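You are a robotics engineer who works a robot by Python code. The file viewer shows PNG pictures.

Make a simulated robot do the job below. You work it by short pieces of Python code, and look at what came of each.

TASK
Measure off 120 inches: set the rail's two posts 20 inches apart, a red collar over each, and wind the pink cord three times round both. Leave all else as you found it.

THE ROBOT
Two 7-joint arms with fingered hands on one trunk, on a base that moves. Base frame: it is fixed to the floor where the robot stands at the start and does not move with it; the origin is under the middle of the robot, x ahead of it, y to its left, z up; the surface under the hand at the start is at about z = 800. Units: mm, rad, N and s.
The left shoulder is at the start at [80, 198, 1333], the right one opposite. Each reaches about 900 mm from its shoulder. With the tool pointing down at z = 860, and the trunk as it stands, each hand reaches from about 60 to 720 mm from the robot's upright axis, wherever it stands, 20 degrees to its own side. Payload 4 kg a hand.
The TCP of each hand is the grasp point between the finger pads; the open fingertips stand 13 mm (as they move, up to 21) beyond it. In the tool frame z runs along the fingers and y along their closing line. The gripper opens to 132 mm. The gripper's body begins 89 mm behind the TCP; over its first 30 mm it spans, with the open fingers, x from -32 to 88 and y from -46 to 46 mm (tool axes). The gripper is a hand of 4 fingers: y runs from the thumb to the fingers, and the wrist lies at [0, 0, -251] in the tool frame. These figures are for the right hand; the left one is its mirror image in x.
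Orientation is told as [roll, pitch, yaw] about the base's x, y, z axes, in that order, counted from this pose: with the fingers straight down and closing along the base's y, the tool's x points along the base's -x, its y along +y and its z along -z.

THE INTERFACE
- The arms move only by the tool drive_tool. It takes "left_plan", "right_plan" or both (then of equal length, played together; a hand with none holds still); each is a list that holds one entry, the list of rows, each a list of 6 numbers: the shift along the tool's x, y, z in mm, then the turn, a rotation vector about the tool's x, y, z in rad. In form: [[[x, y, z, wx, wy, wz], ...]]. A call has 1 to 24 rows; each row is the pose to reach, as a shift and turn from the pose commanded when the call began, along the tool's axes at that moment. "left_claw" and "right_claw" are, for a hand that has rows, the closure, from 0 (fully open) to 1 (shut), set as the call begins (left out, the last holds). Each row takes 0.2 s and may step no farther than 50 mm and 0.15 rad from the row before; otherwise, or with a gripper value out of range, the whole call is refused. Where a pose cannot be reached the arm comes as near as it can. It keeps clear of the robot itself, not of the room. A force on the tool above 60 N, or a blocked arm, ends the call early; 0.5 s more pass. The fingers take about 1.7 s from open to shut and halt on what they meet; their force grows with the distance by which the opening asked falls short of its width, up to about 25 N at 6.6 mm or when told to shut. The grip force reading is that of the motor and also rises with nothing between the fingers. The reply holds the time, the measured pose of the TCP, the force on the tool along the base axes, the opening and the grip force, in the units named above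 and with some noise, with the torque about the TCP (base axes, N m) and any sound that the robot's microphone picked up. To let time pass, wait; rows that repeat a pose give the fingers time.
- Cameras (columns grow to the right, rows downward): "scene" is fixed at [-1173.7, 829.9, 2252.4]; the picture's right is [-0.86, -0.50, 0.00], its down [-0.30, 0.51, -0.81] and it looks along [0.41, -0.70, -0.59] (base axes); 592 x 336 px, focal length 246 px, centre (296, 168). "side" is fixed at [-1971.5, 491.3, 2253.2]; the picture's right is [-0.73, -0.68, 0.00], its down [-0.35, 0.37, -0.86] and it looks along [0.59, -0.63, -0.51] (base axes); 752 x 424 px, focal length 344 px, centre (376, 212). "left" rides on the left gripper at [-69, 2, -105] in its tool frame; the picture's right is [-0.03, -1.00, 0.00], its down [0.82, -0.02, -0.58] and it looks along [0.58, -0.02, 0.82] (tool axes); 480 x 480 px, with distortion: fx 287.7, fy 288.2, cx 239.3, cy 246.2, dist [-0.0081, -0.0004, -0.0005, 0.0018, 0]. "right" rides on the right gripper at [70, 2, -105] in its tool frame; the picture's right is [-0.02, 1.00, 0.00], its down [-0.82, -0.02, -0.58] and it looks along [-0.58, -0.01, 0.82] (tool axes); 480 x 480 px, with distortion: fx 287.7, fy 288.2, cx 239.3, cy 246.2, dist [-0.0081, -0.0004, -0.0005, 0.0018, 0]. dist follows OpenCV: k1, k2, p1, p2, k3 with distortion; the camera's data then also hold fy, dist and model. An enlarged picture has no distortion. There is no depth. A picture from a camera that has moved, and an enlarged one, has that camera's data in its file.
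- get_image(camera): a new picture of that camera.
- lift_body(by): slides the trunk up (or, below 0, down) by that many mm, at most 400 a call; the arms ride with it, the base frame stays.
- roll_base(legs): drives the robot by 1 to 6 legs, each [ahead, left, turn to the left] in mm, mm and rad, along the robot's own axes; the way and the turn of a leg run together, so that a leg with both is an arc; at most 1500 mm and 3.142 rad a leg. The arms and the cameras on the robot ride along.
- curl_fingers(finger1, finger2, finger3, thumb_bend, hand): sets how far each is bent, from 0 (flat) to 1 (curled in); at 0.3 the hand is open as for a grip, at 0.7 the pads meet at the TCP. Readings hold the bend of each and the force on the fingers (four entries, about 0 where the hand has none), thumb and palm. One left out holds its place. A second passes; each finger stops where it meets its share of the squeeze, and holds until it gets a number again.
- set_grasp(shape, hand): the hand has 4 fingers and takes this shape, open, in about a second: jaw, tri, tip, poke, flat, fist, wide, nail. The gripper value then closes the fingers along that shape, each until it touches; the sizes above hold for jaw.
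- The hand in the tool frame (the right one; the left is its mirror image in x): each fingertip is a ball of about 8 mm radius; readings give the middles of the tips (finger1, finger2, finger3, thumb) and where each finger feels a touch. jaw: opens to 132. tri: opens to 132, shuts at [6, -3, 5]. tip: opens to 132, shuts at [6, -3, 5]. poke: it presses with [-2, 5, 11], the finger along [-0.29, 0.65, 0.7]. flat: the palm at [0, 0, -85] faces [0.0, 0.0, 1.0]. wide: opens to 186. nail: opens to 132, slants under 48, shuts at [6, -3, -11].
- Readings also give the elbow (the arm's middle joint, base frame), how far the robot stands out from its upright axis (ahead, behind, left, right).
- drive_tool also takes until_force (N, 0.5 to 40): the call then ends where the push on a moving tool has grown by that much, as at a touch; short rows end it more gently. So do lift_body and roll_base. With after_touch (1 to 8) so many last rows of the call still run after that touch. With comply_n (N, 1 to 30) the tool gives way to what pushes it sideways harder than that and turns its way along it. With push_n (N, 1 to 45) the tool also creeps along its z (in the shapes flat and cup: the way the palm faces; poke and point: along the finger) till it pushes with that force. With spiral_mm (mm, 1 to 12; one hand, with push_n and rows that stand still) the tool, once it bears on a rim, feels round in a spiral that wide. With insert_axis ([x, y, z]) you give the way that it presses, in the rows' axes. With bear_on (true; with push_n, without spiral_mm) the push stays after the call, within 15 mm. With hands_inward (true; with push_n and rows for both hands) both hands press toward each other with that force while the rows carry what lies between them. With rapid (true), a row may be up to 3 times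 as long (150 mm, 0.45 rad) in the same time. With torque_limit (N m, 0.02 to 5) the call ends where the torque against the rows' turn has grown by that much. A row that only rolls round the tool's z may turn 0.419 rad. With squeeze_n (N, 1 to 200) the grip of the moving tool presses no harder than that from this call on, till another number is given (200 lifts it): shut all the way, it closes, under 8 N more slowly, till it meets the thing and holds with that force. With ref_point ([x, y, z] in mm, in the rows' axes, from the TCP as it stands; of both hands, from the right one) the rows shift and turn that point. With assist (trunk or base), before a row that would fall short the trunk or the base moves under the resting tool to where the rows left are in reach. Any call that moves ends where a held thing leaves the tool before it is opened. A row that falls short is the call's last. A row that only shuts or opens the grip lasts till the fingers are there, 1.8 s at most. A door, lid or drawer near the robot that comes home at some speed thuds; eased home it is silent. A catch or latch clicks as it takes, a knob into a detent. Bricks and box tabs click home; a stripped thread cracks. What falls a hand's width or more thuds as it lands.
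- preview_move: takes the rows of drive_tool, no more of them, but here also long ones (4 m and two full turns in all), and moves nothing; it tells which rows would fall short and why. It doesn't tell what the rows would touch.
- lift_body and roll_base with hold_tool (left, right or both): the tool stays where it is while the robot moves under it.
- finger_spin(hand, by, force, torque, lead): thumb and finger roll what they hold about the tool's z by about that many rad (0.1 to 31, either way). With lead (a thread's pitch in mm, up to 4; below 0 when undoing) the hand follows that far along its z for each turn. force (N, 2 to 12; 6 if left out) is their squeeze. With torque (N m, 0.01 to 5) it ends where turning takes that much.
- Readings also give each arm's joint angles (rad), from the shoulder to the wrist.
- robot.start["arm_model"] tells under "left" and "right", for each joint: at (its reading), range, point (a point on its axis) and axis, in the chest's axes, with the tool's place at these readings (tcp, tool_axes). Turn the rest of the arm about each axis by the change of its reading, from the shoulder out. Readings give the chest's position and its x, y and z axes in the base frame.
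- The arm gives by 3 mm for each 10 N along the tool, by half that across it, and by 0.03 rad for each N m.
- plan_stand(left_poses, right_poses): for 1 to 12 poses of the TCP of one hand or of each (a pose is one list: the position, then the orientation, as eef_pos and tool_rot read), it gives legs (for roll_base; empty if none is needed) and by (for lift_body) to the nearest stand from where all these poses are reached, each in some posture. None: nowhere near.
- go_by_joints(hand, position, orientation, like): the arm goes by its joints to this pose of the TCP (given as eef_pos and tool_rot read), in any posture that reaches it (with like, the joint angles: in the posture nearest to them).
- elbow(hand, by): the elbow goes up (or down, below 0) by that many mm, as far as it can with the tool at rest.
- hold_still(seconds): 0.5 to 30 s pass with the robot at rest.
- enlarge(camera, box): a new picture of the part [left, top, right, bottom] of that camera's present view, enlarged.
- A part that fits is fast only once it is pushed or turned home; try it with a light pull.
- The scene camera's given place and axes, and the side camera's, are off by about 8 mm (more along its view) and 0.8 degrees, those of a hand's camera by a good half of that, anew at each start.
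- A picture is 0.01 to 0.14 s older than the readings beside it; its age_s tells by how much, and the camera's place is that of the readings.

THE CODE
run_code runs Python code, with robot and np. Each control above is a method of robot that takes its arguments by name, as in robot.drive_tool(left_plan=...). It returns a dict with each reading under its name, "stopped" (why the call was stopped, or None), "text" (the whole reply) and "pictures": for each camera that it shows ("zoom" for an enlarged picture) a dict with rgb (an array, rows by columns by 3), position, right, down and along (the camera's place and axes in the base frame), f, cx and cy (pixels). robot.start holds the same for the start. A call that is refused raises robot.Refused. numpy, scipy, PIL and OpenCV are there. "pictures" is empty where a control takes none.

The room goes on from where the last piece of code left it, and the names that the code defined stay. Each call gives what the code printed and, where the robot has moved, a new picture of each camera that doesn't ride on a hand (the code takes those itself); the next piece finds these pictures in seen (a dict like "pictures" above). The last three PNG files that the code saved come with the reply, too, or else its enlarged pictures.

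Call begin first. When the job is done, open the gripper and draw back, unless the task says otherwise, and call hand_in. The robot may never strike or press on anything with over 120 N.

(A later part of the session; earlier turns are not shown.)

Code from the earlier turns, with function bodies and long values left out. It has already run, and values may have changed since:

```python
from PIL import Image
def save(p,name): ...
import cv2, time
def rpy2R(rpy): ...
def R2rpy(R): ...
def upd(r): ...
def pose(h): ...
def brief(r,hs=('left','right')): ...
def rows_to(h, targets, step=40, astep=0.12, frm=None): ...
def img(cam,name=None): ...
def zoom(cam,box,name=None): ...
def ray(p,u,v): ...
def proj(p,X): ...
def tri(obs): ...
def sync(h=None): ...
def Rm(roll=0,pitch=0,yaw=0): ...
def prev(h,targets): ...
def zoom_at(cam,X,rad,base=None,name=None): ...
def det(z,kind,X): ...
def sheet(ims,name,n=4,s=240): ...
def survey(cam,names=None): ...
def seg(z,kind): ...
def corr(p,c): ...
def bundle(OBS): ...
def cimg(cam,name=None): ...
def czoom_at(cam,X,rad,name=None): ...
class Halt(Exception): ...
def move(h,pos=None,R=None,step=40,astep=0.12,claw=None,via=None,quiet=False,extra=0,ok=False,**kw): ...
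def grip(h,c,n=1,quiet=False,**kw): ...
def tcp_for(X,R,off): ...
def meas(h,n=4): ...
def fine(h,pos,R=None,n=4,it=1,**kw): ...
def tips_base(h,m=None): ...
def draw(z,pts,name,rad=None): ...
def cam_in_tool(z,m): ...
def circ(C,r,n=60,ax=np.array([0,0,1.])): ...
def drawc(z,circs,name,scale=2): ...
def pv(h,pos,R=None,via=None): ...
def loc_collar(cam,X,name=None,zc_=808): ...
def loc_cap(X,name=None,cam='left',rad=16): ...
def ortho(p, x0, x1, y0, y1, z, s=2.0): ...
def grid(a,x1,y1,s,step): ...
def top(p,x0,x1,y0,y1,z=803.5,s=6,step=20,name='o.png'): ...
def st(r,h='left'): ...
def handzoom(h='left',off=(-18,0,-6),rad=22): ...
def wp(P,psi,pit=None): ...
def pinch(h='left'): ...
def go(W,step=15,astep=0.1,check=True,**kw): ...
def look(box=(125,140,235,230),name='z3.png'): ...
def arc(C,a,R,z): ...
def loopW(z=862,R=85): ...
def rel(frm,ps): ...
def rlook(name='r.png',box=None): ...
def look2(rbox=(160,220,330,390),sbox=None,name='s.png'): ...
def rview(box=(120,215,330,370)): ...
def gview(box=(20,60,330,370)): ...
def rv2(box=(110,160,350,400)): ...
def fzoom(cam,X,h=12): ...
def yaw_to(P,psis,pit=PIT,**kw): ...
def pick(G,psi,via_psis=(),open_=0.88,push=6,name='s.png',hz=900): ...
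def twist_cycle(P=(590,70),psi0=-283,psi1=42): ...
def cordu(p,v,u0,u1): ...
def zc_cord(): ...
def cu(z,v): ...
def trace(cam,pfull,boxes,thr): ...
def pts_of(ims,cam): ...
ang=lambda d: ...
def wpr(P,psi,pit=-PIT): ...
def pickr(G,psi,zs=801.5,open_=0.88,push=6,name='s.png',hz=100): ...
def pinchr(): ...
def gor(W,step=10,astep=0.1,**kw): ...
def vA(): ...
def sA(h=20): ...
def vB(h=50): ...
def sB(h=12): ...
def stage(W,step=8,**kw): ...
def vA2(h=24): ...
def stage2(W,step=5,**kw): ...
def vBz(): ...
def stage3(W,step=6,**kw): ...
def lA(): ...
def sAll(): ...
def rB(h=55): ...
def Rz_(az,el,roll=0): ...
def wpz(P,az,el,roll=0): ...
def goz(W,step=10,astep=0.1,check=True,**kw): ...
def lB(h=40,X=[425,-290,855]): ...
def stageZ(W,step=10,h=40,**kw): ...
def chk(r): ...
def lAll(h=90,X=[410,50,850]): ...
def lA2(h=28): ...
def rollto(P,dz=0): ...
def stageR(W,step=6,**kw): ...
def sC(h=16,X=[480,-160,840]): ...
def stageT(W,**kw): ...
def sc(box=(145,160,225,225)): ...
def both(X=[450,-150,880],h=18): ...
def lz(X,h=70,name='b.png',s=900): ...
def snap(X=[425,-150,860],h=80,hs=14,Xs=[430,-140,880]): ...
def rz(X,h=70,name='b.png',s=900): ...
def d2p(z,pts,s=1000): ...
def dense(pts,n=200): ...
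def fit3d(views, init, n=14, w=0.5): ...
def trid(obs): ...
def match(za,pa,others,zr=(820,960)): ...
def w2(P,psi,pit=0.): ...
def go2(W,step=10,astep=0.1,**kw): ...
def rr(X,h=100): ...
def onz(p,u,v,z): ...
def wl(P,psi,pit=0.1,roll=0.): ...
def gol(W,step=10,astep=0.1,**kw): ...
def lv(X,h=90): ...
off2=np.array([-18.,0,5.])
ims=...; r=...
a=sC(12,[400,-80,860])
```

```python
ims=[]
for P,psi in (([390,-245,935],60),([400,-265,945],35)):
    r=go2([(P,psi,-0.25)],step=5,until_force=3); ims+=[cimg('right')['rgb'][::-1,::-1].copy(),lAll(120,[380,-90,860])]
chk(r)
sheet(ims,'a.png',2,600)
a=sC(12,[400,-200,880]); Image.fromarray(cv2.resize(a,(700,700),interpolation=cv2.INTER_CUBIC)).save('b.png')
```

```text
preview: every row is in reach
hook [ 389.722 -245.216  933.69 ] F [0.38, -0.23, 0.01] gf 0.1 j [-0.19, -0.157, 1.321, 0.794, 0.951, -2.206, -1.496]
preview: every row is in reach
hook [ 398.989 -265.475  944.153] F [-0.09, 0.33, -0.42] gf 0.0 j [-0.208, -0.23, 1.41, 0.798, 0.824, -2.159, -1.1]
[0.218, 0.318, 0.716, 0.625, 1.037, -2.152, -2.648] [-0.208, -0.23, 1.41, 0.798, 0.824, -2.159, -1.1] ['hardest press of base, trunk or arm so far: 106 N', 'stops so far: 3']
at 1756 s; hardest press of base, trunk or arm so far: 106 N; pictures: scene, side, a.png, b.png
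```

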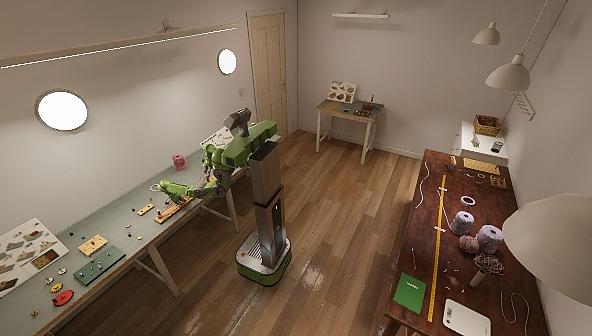

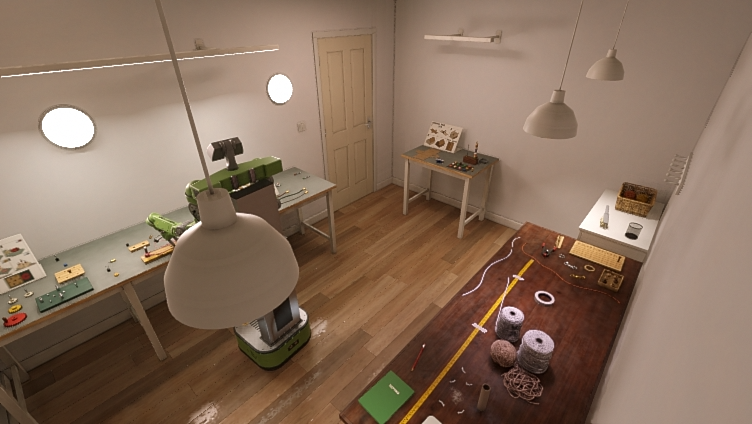

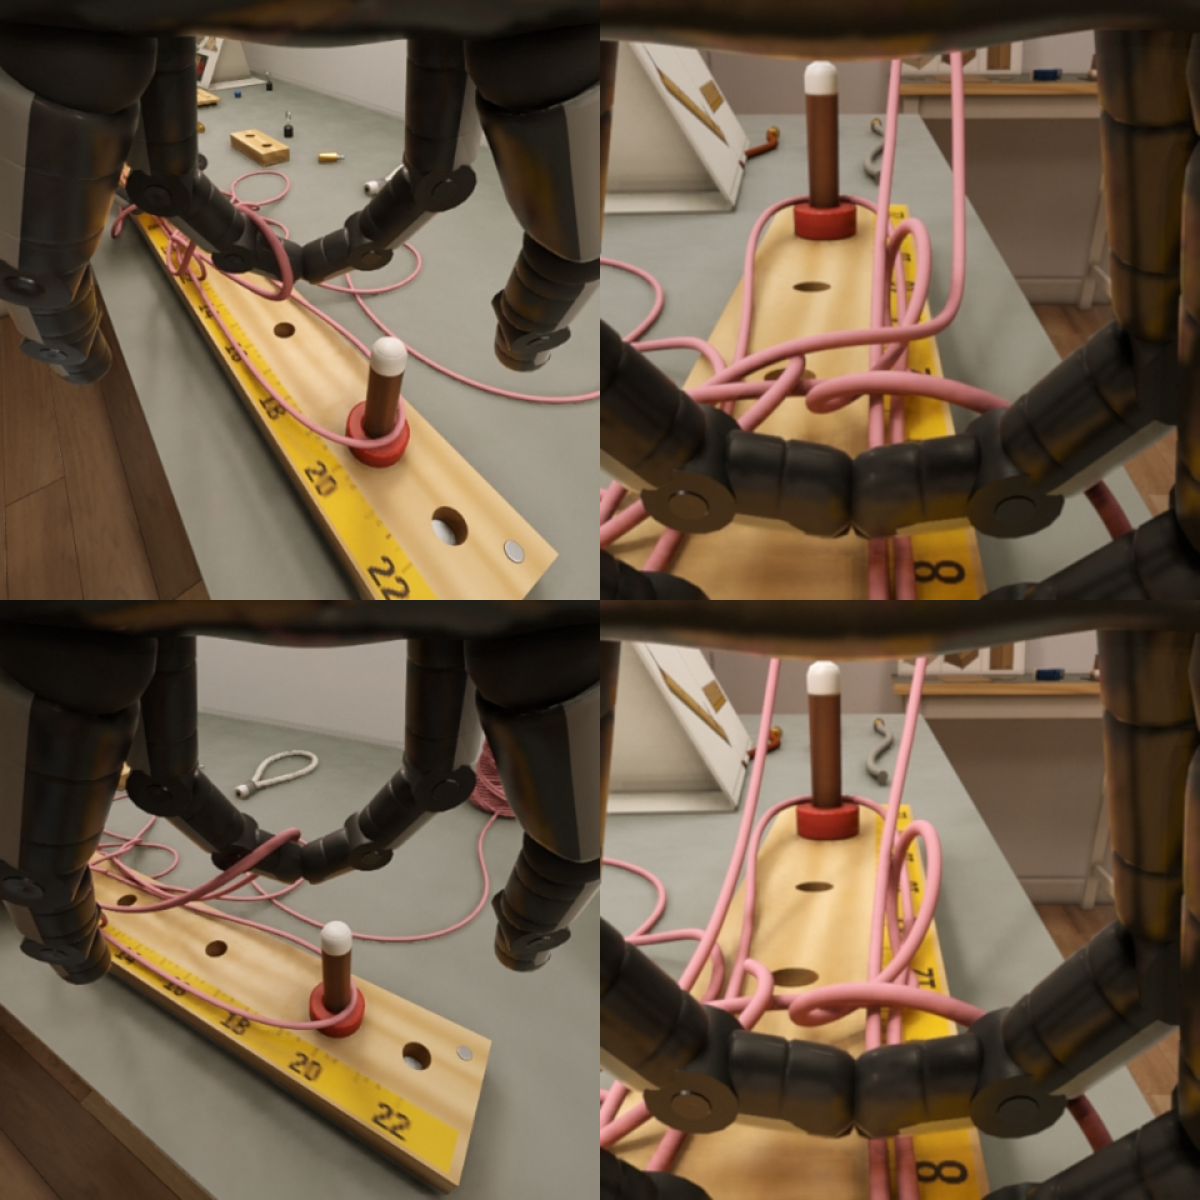

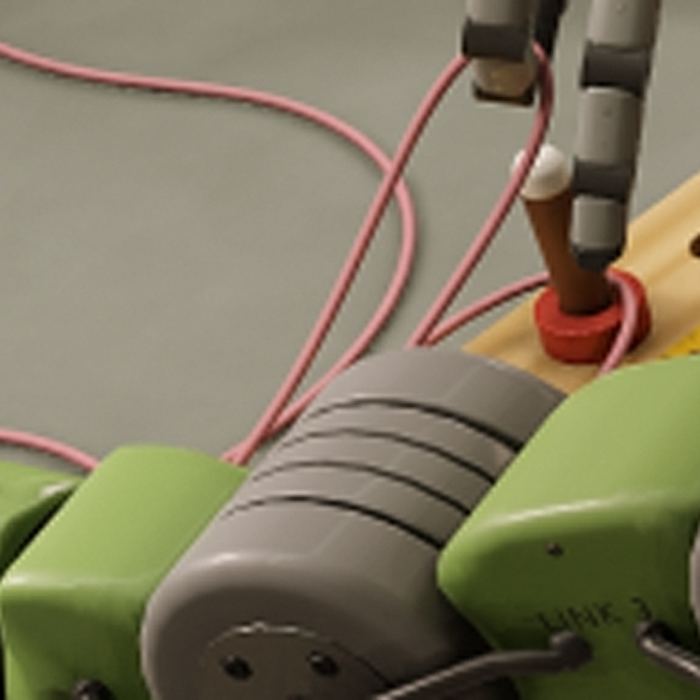

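```python
def w3(P,psi,pit=0.,roll=0.):
    R=Rm(roll,pit,np.radians(psi)); return (np.array(P,float)-R@off2,R)
def go3(W,step=10,astep=0.1,**kw):
    T=[w3(*w) for w in W]
    assert pv('right',T[-1][0],T[-1][1],via=T[:-1])
    r=move('right',T[-1][0],T[-1][1],via=T[:-1],step=step,astep=astep,quiet=True,extra=2,**kw)
    p,R=pose('right'); print('hook',(p+R@off2).round(1),'F',r.get('right_mean force'),'j',r['right_joint angles']); return r
r=upd(robot.curl_fingers(thumb_bend=0.68,hand='right')); print(r['right_fingertips'])
ims=[]
r=go3([([412,-280,935],10,-0.1,0.35)],step=5,until_force=2.5,ok=True); ims+=[cimg('right')['rgb'][::-1,::-1].copy(),lAll(120,[400,-200,880])]
r=go3([([418,-308,915],0,0.,0.7)],step=5,until_force=2.5,ok=True); ims+=[cimg('right')['rgb'][::-1,::-1].copy(),lAll(120,[400,-200,880])]
chk(r); print(r['right_fingertips'])
sheet(ims,'a.png',2,600)
```

```text
[[17.6, 74.0, 5.0], [-17.4, 4.5, 0.0], [-17.6, -4.7, 0.6], [19.1, -40.5, 11.8]]
preview: every row is in reach
hook [ 410.8 -280.5  934.4] F [-0.12, 0.64, -0.44] j [-0.045, -0.08, 1.415, 0.51, 1.114, -2.171, -0.782]
preview: every row is in reach
hook [ 418.5 -308.3  913.6] F [0.03, 0.23, -0.21] j [0.169, -0.04, 1.316, 0.403, 1.415, -2.091, -0.841]
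[0.218, 0.318, 0.716, 0.627, 1.037, -2.154, -2.646] [0.169, -0.04, 1.316, 0.403, 1.415, -2.091, -0.841] ['hardest press of base, trunk or arm so far: 106 N', 'stops so far: 3']
[[17.6, 74.0, 5.0], [-17.1, 6.3, 1.0], [-17.6, -4.7, 0.6], [19.8, -11.3, 6.2]]
at 1762 s; hardest press of base, trunk or arm so far: 106 N; pictures: scene, side, a.png
```

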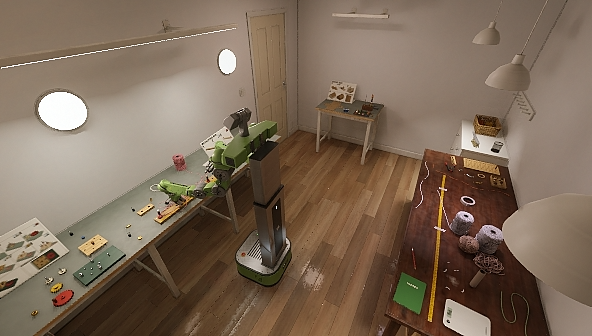

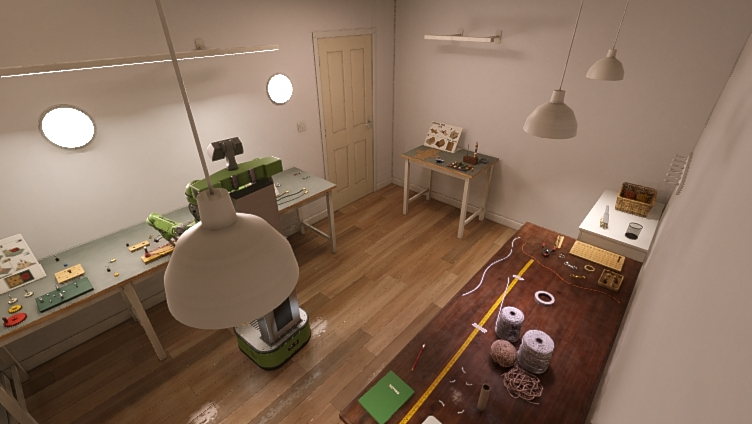

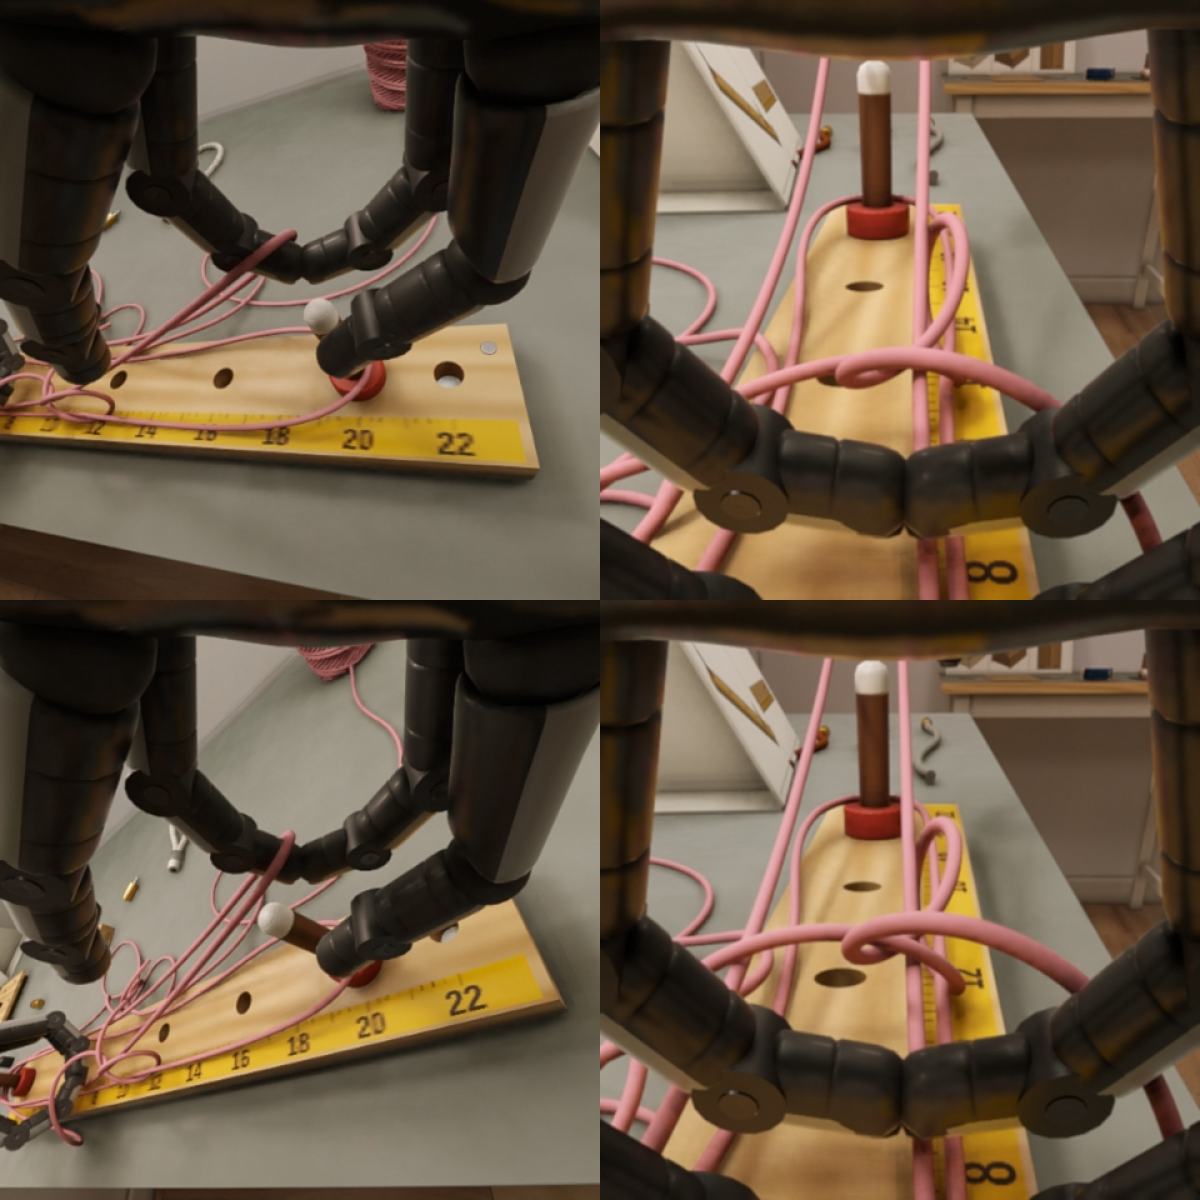

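```python
ims=[]
for z in (885,858):
    r=go3([([417,-313,z],0,0.,0.7)],step=4,until_force=2.5,ok=True); ims+=[rr([418,-290,870],120),lAll(50,[418,-280,865])]
chk(r)
sheet(ims,'a.png',2,600)
```

```text
preview: every row is in reach
hook [ 416.7 -312.7  885.6] F [-0.26, 0.26, -0.56] j [0.182, -0.035, 1.241, 0.417, 1.382, -2.037, -0.918]
preview: every row is in reach
hook [ 416.  -311.6  856.7] F [0.38, 0.24, -0.22] j [0.18, -0.014, 1.157, 0.422, 1.346, -1.972, -0.988]
[0.218, 0.318, 0.716, 0.627, 1.037, -2.154, -2.646] [0.18, -0.014, 1.157, 0.422, 1.346, -1.972, -0.988] ['hardest press of base, trunk or arm so far: 106 N', 'stops so far: 3']
at 1767 s; hardest press of base, trunk or arm so far: 106 N; pictures: scene, side, a.png
```

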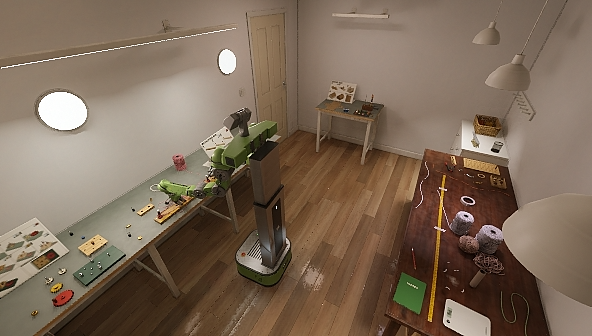

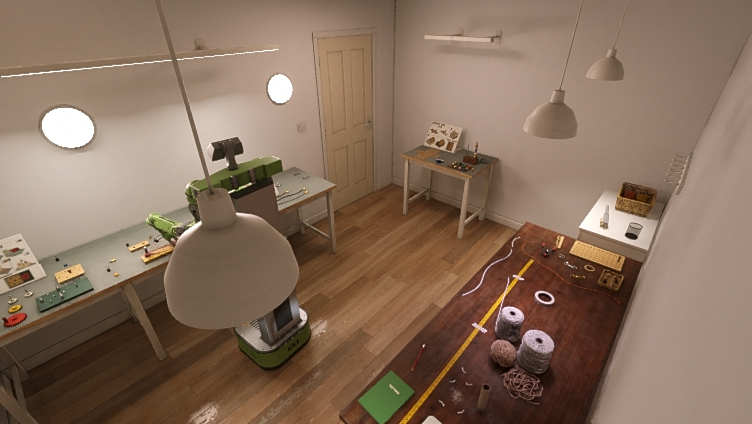

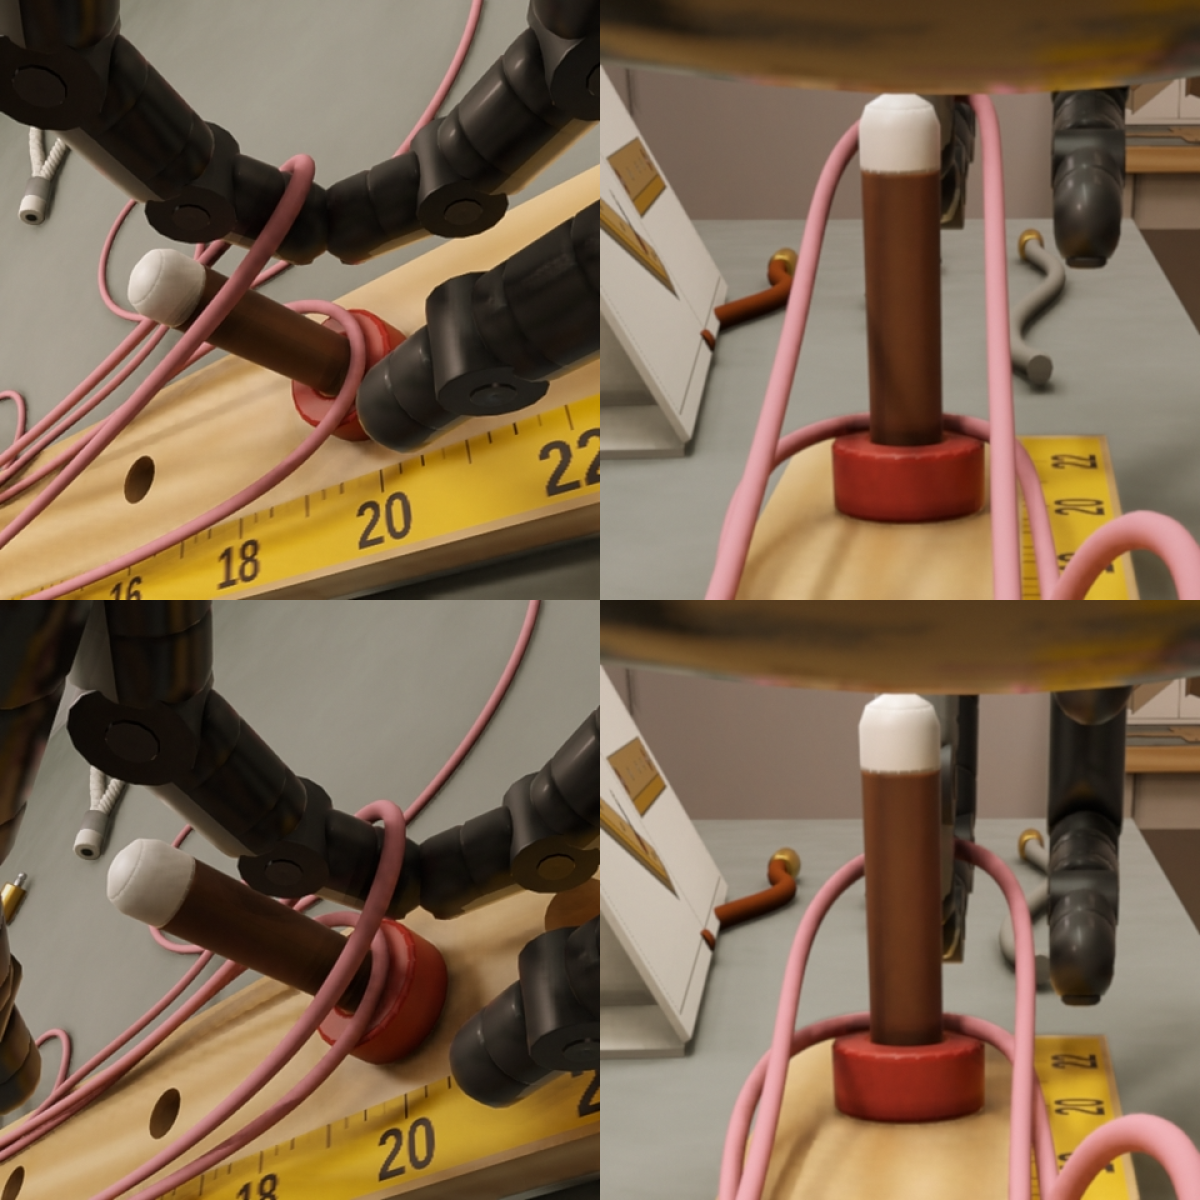

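```python
ims=[]
r=upd(robot.curl_fingers(finger3=0.6,hand='right')); r=upd(robot.hold_still(seconds=0.7)); st(r,'right'); print(r['right_fingertips'])
ims+=[rr([418,-290,870],120),lAll(50,[418,-280,865])]
r=go3([([417,-310,875],0,0.,0.7)],step=3,until_force=2.5,ok=True); ims+=[rr([418,-290,870],120),lAll(50,[418,-280,865])]
sheet(ims,'a.png',2,600)
```

```text
t 1768.6 None pos [397.9, -314.8, 860.5] F [-0.1, 0.0, -0.9] [0.13, 0.31, 0.21] w 70.8 gf 0.0 ff [0.0, 0.1, 0.1, 0.0, 0.0, 0.1] tips [17.6, 74.0, 5.0] [19.8, -11.3, 6.2]
[[17.6, 74.0, 5.0], [-18.2, -2.0, -2.0], [-18.2, -25.3, 4.2], [19.8, -11.3, 6.2]]
preview: every row is in reach
hook [ 414.7 -311.1  873.7] F [-0.19, 0.52, -0.15] j [0.173, -0.03, 1.208, 0.422, 1.365, -2.005, -0.942]
at 1770 s; hardest press of base, trunk or arm so far: 106 N; pictures: scene, side, a.png
```

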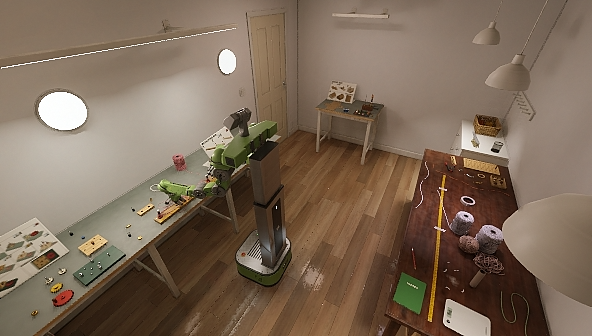

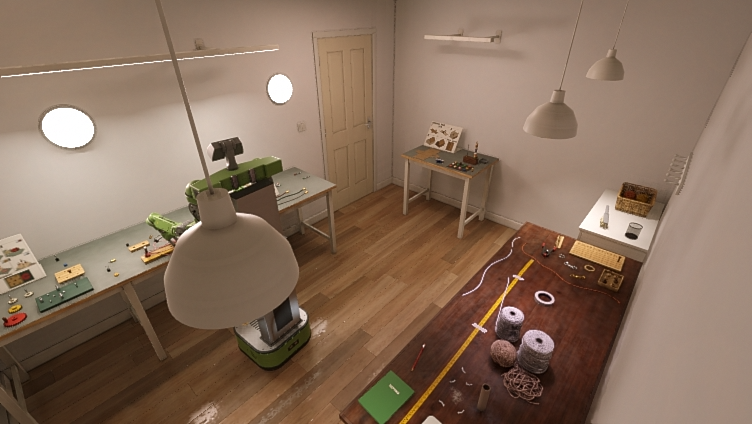

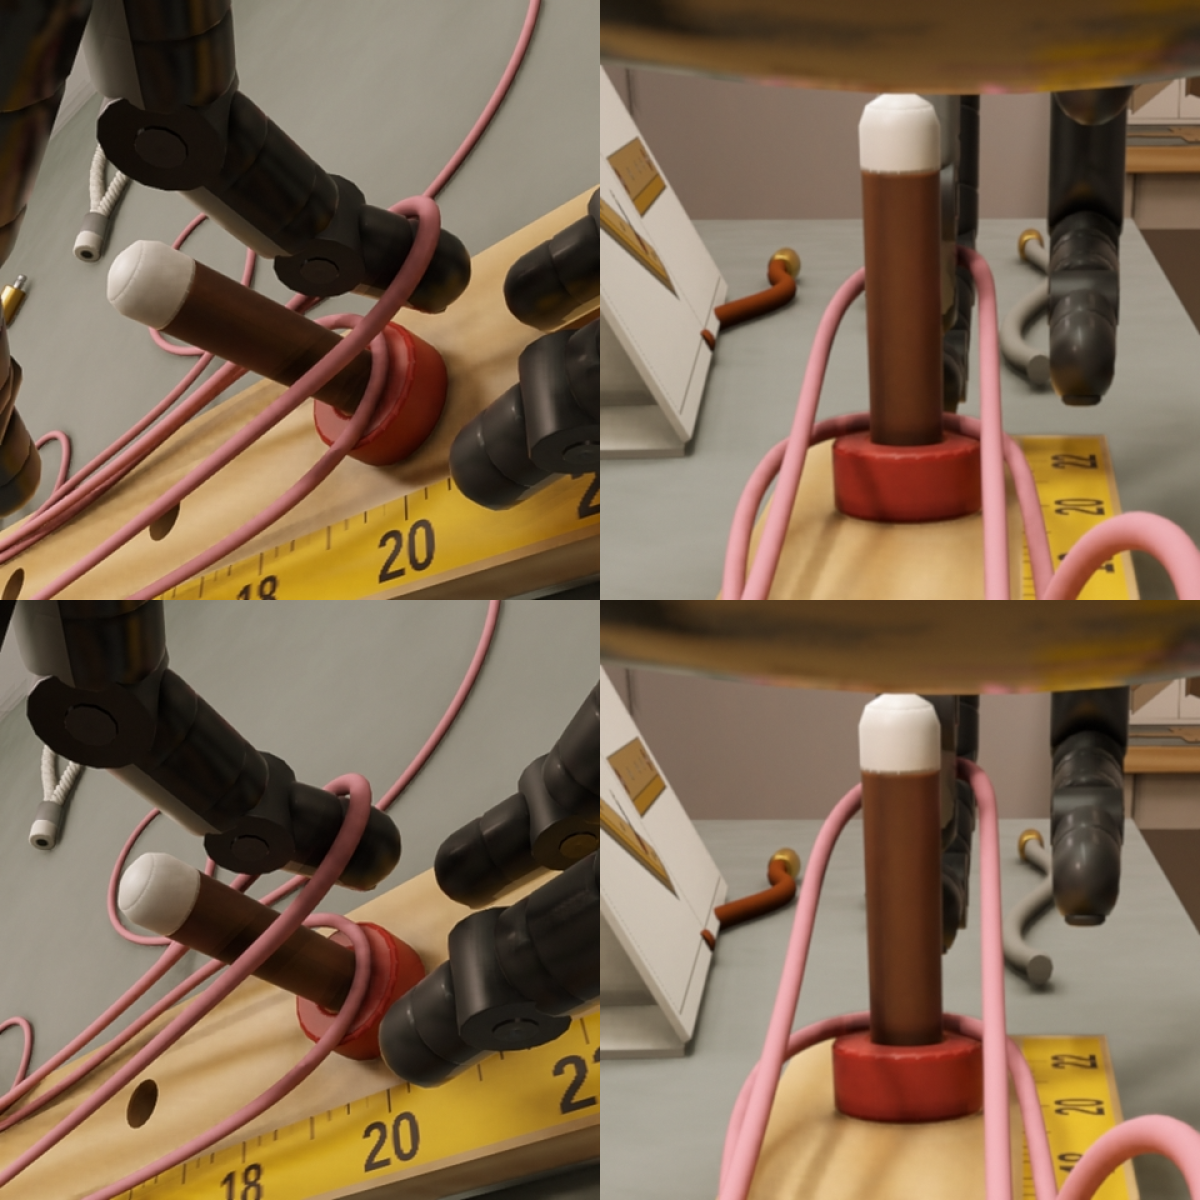

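```python
ims=[]
r=go3([([416,-313,860],0,0.,0.9)],step=3,astep=0.06,until_force=2.5,ok=True); ims+=[rr([418,-290,870],120),lAll(50,[418,-280,865])]
r=upd(robot.curl_fingers(finger2=0.66,hand='right')); r=upd(robot.hold_still(seconds=0.7)); st(r,'right'); print(r['right_fingertips'])
ims+=[rr([418,-290,870],120),lAll(50,[418,-280,865])]
sheet(ims,'a.png',2,600)
```

```text
preview: every row is in reach
hook [ 415.4 -312.9  859.7] F [-0.01, 0.61, -0.19] j [0.255, 0.049, 1.063, 0.358, 1.543, -1.99, -1.094]
t 1774.1 None pos [397.5, -316.9, 862.8] F [-0.2, 0.7, -0.5] [-0.01, -0.1, -0.17] w 70.8 gf 0.1 ff [0.1, 0.1, 0.0, 0.0, 0.0, 0.1] tips [17.6, 74.0, 5.0] [19.8, -11.3, 6.2]
[[17.6, 74.0, 5.0], [-18.8, 14.7, 5.3], [-18.2, -25.3, 4.2], [19.8, -11.3, 6.2]]
at 1774 s; hardest press of base, trunk or arm so far: 106 N; pictures: scene, side, a.png
```

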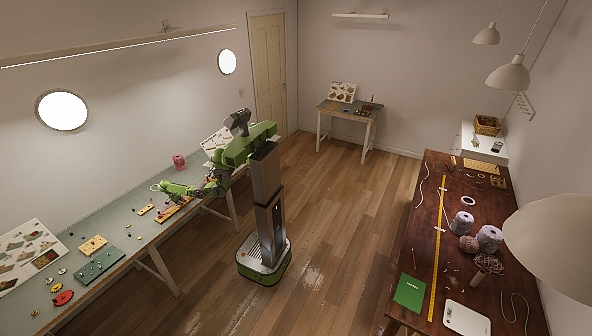

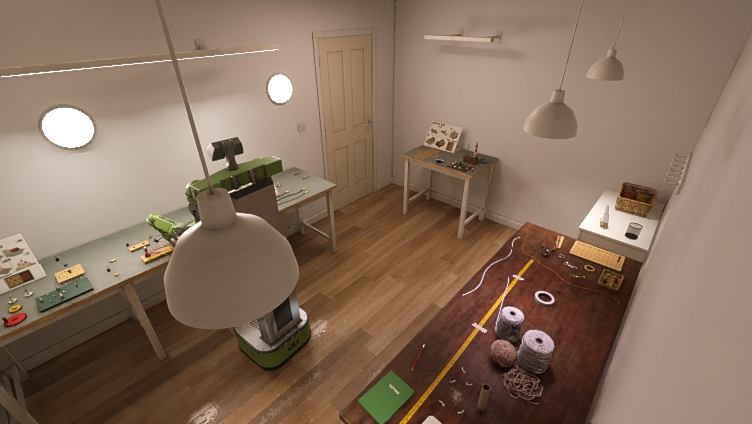

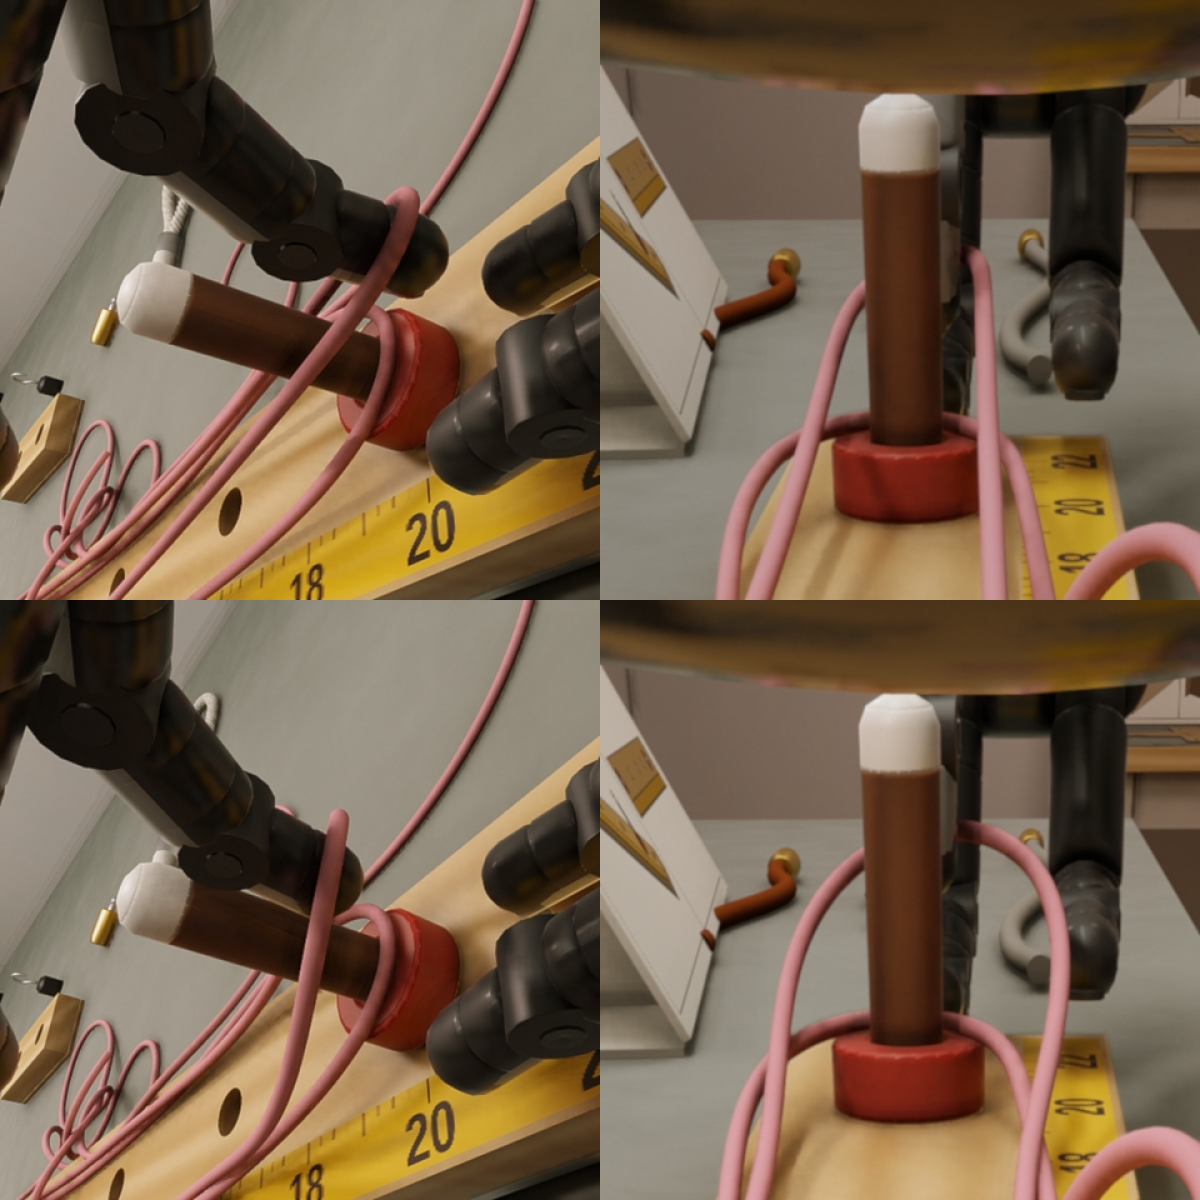

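```python
ims=[]
r=go3([([402,-313,858],0,0.,0.9),([396,-303,858],0,0.,0.9),([396,-288,858],0,0.,0.9)],step=3,astep=0.06,until_force=2.5,ok=True); ims+=[rr([418,-290,870],120),lAll(50,[418,-280,865])]
r=go3([([397,-285,875],0,0.,0.9)],step=3,astep=0.06,until_force=2.5,ok=True); ims+=[rr([418,-290,870],120),lAll(50,[418,-280,865])]
sheet(ims,'a.png',2,600)
```

```text
preview: every row is in reach
hook [ 395.1 -288.3  858.8] F [0.07, 0.04, -0.23] j [0.208, -0.086, 1.147, 0.426, 1.531, -1.955, -1.066]
preview: every row is in reach
hook [ 395.3 -285.5  873.8] F [0.38, -0.37, -0.03] j [0.199, -0.101, 1.196, 0.431, 1.546, -1.981, -1.021]
at 1779 s; hardest press of base, trunk or arm so far: 106 N; pictures: scene, side, a.png
```

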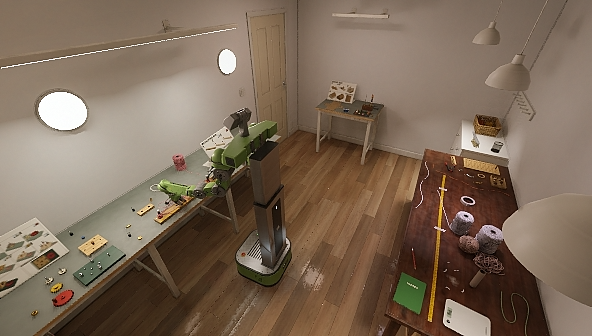

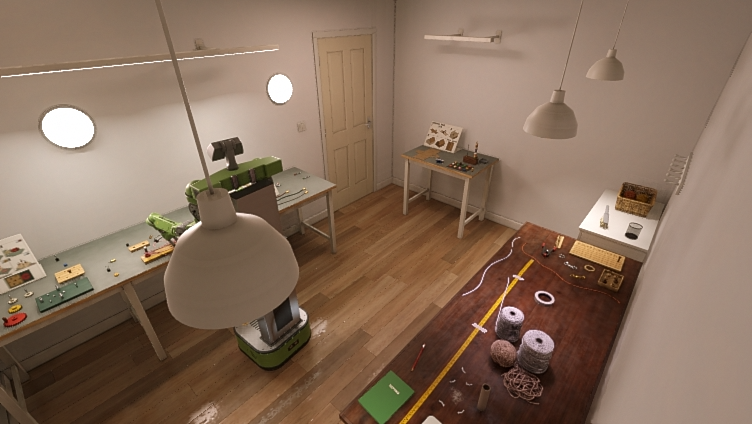

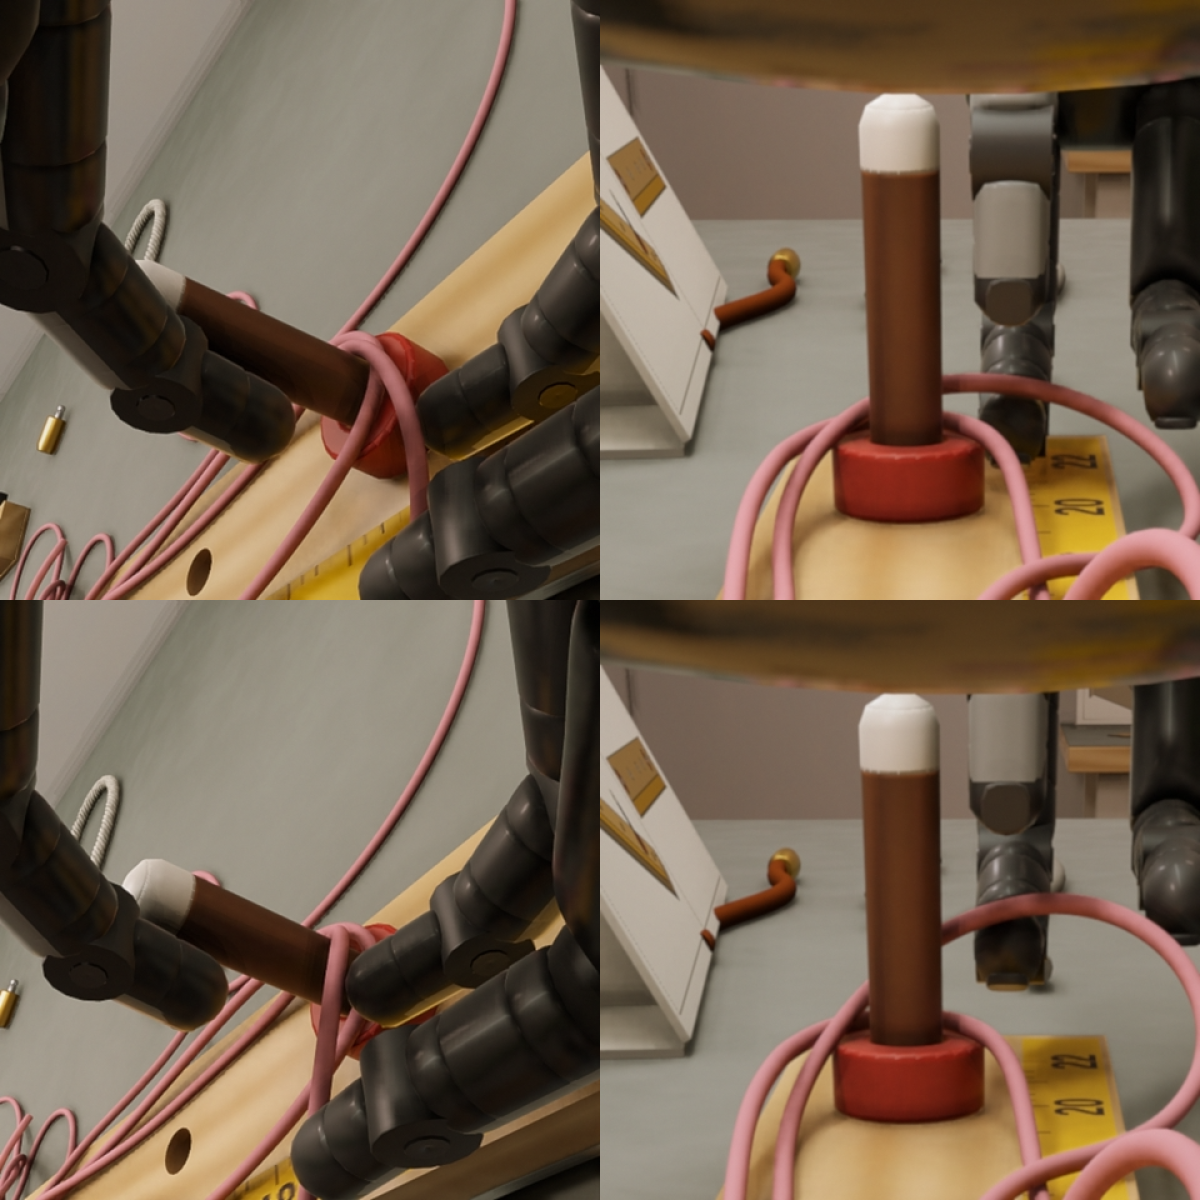

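```python
ims=[]
r=go3([([396,-315,872],0,0.,0.9)],step=4,astep=0.06,until_force=2.5,ok=True); ims+=[rr([418,-290,870],120),lAll(50,[418,-280,865])]
r=go3([([390,-330,900],0,0.,0.8),([380,-320,950],20,0.,0.3)],step=8,astep=0.1); ims+=[cimg('right')['rgb'][::-1,::-1].copy(),lAll(50,[418,-280,865])]
chk(r)
sheet(ims,'a.png',2,600)
```

```text
preview: every row is in reach
hook [ 395.2 -314.7  869.8] F [0.3, 0.2, 0.23] j [0.265, -0.082, 1.185, 0.408, 1.573, -2.042, -1.038]
preview: every row is in reach
hook [ 379.4 -320.1  950.4] F [-0.03, -0.09, -0.18] j [0.005, -0.077, 1.529, 0.405, 1.265, -2.468, -0.764]
[0.218, 0.318, 0.716, 0.627, 1.037, -2.154, -2.646] [0.005, -0.077, 1.529, 0.405, 1.265, -2.468, -0.764] ['hardest press of base, trunk or arm so far: 106 N', 'stops so far: 3']
at 1784 s; hardest press of base, trunk or arm so far: 106 N; pictures: scene, side, a.png
```

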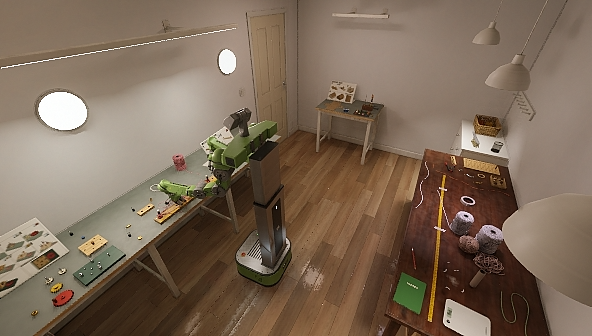

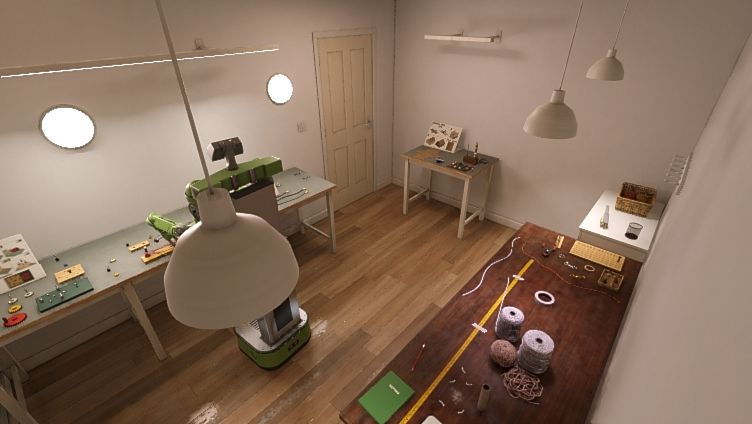

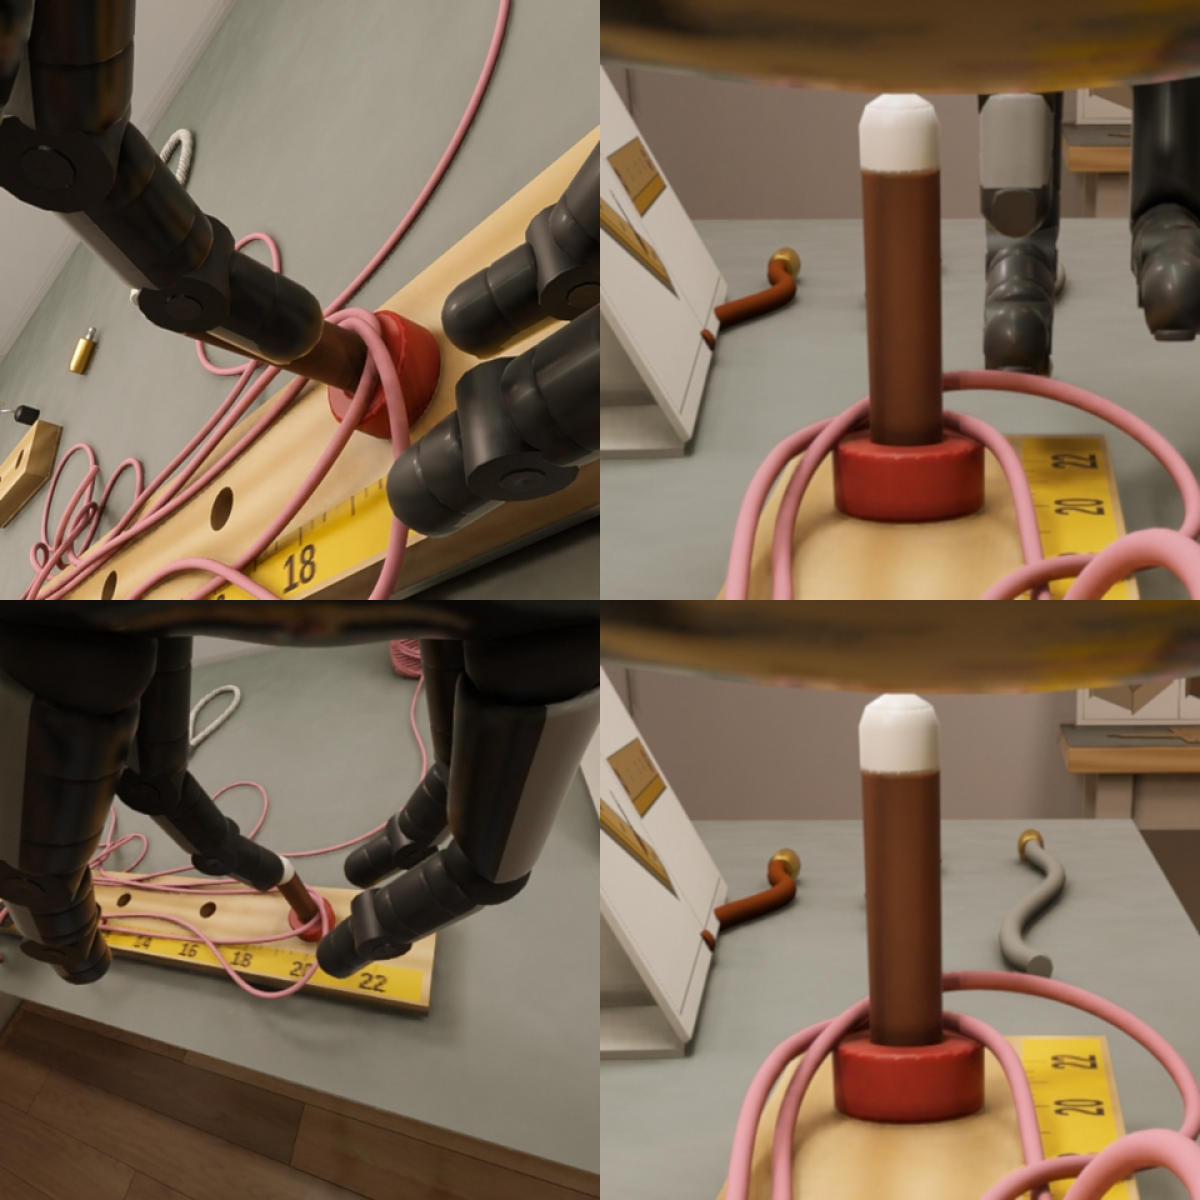

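```python
r=upd(robot.set_grasp(shape='nail',hand='right'))
r=go([([385,62,850],-268,0.3)],step=4)
r=go([([395,50,950],-268,0.1)],step=15)
grip('left',0.2,n=8,quiet=True)
r=go([([410,10,990],-265,-0.1)],step=15); chk(r)
zl1=lz([410,-30,840],130,'a.png',1100)
Image.fromarray(cv2.resize(cimg('left')['rgb'][::-1,::-1].copy(),(900,900),interpolation=cv2.INTER_CUBIC)).save('b.png')
```

```text
preview: every row is in reach
pinch [384.304  61.264 851.238] F [-0.02, 0.21, 0.07] [0.9, 0.6, 0.6] gf 8.2 j [0.222, 0.298, 0.785, 0.614, 1.086, -2.224, -2.587]
preview: every row is in reach
pinch [394.403  50.525 951.448] F [-0.33, 0.04, -0.12] [-0.6, 0.0, 0.4] gf 8.0 j [0.105, 0.276, 1.073, 0.557, 1.084, -2.485, -2.306]
preview: every row is in reach
pinch [409.744  11.678 991.302] F [0.02, 0.15, -0.01] [0.2, 0.9, -0.6] gf 0.0 j [-0.07, 0.351, 1.108, 0.49, 0.916, -2.55, -2.1]
[-0.07, 0.351, 1.108, 0.49, 0.916, -2.55, -2.1] [0.005, -0.08, 1.529, 0.405, 1.265, -2.466, -0.764] ['hardest press of base, trunk or arm so far: 106 N', 'stops so far: 3']
at 1793 s; hardest press of base, trunk or arm so far: 106 N; pictures: scene, side, a.png, b.png
```

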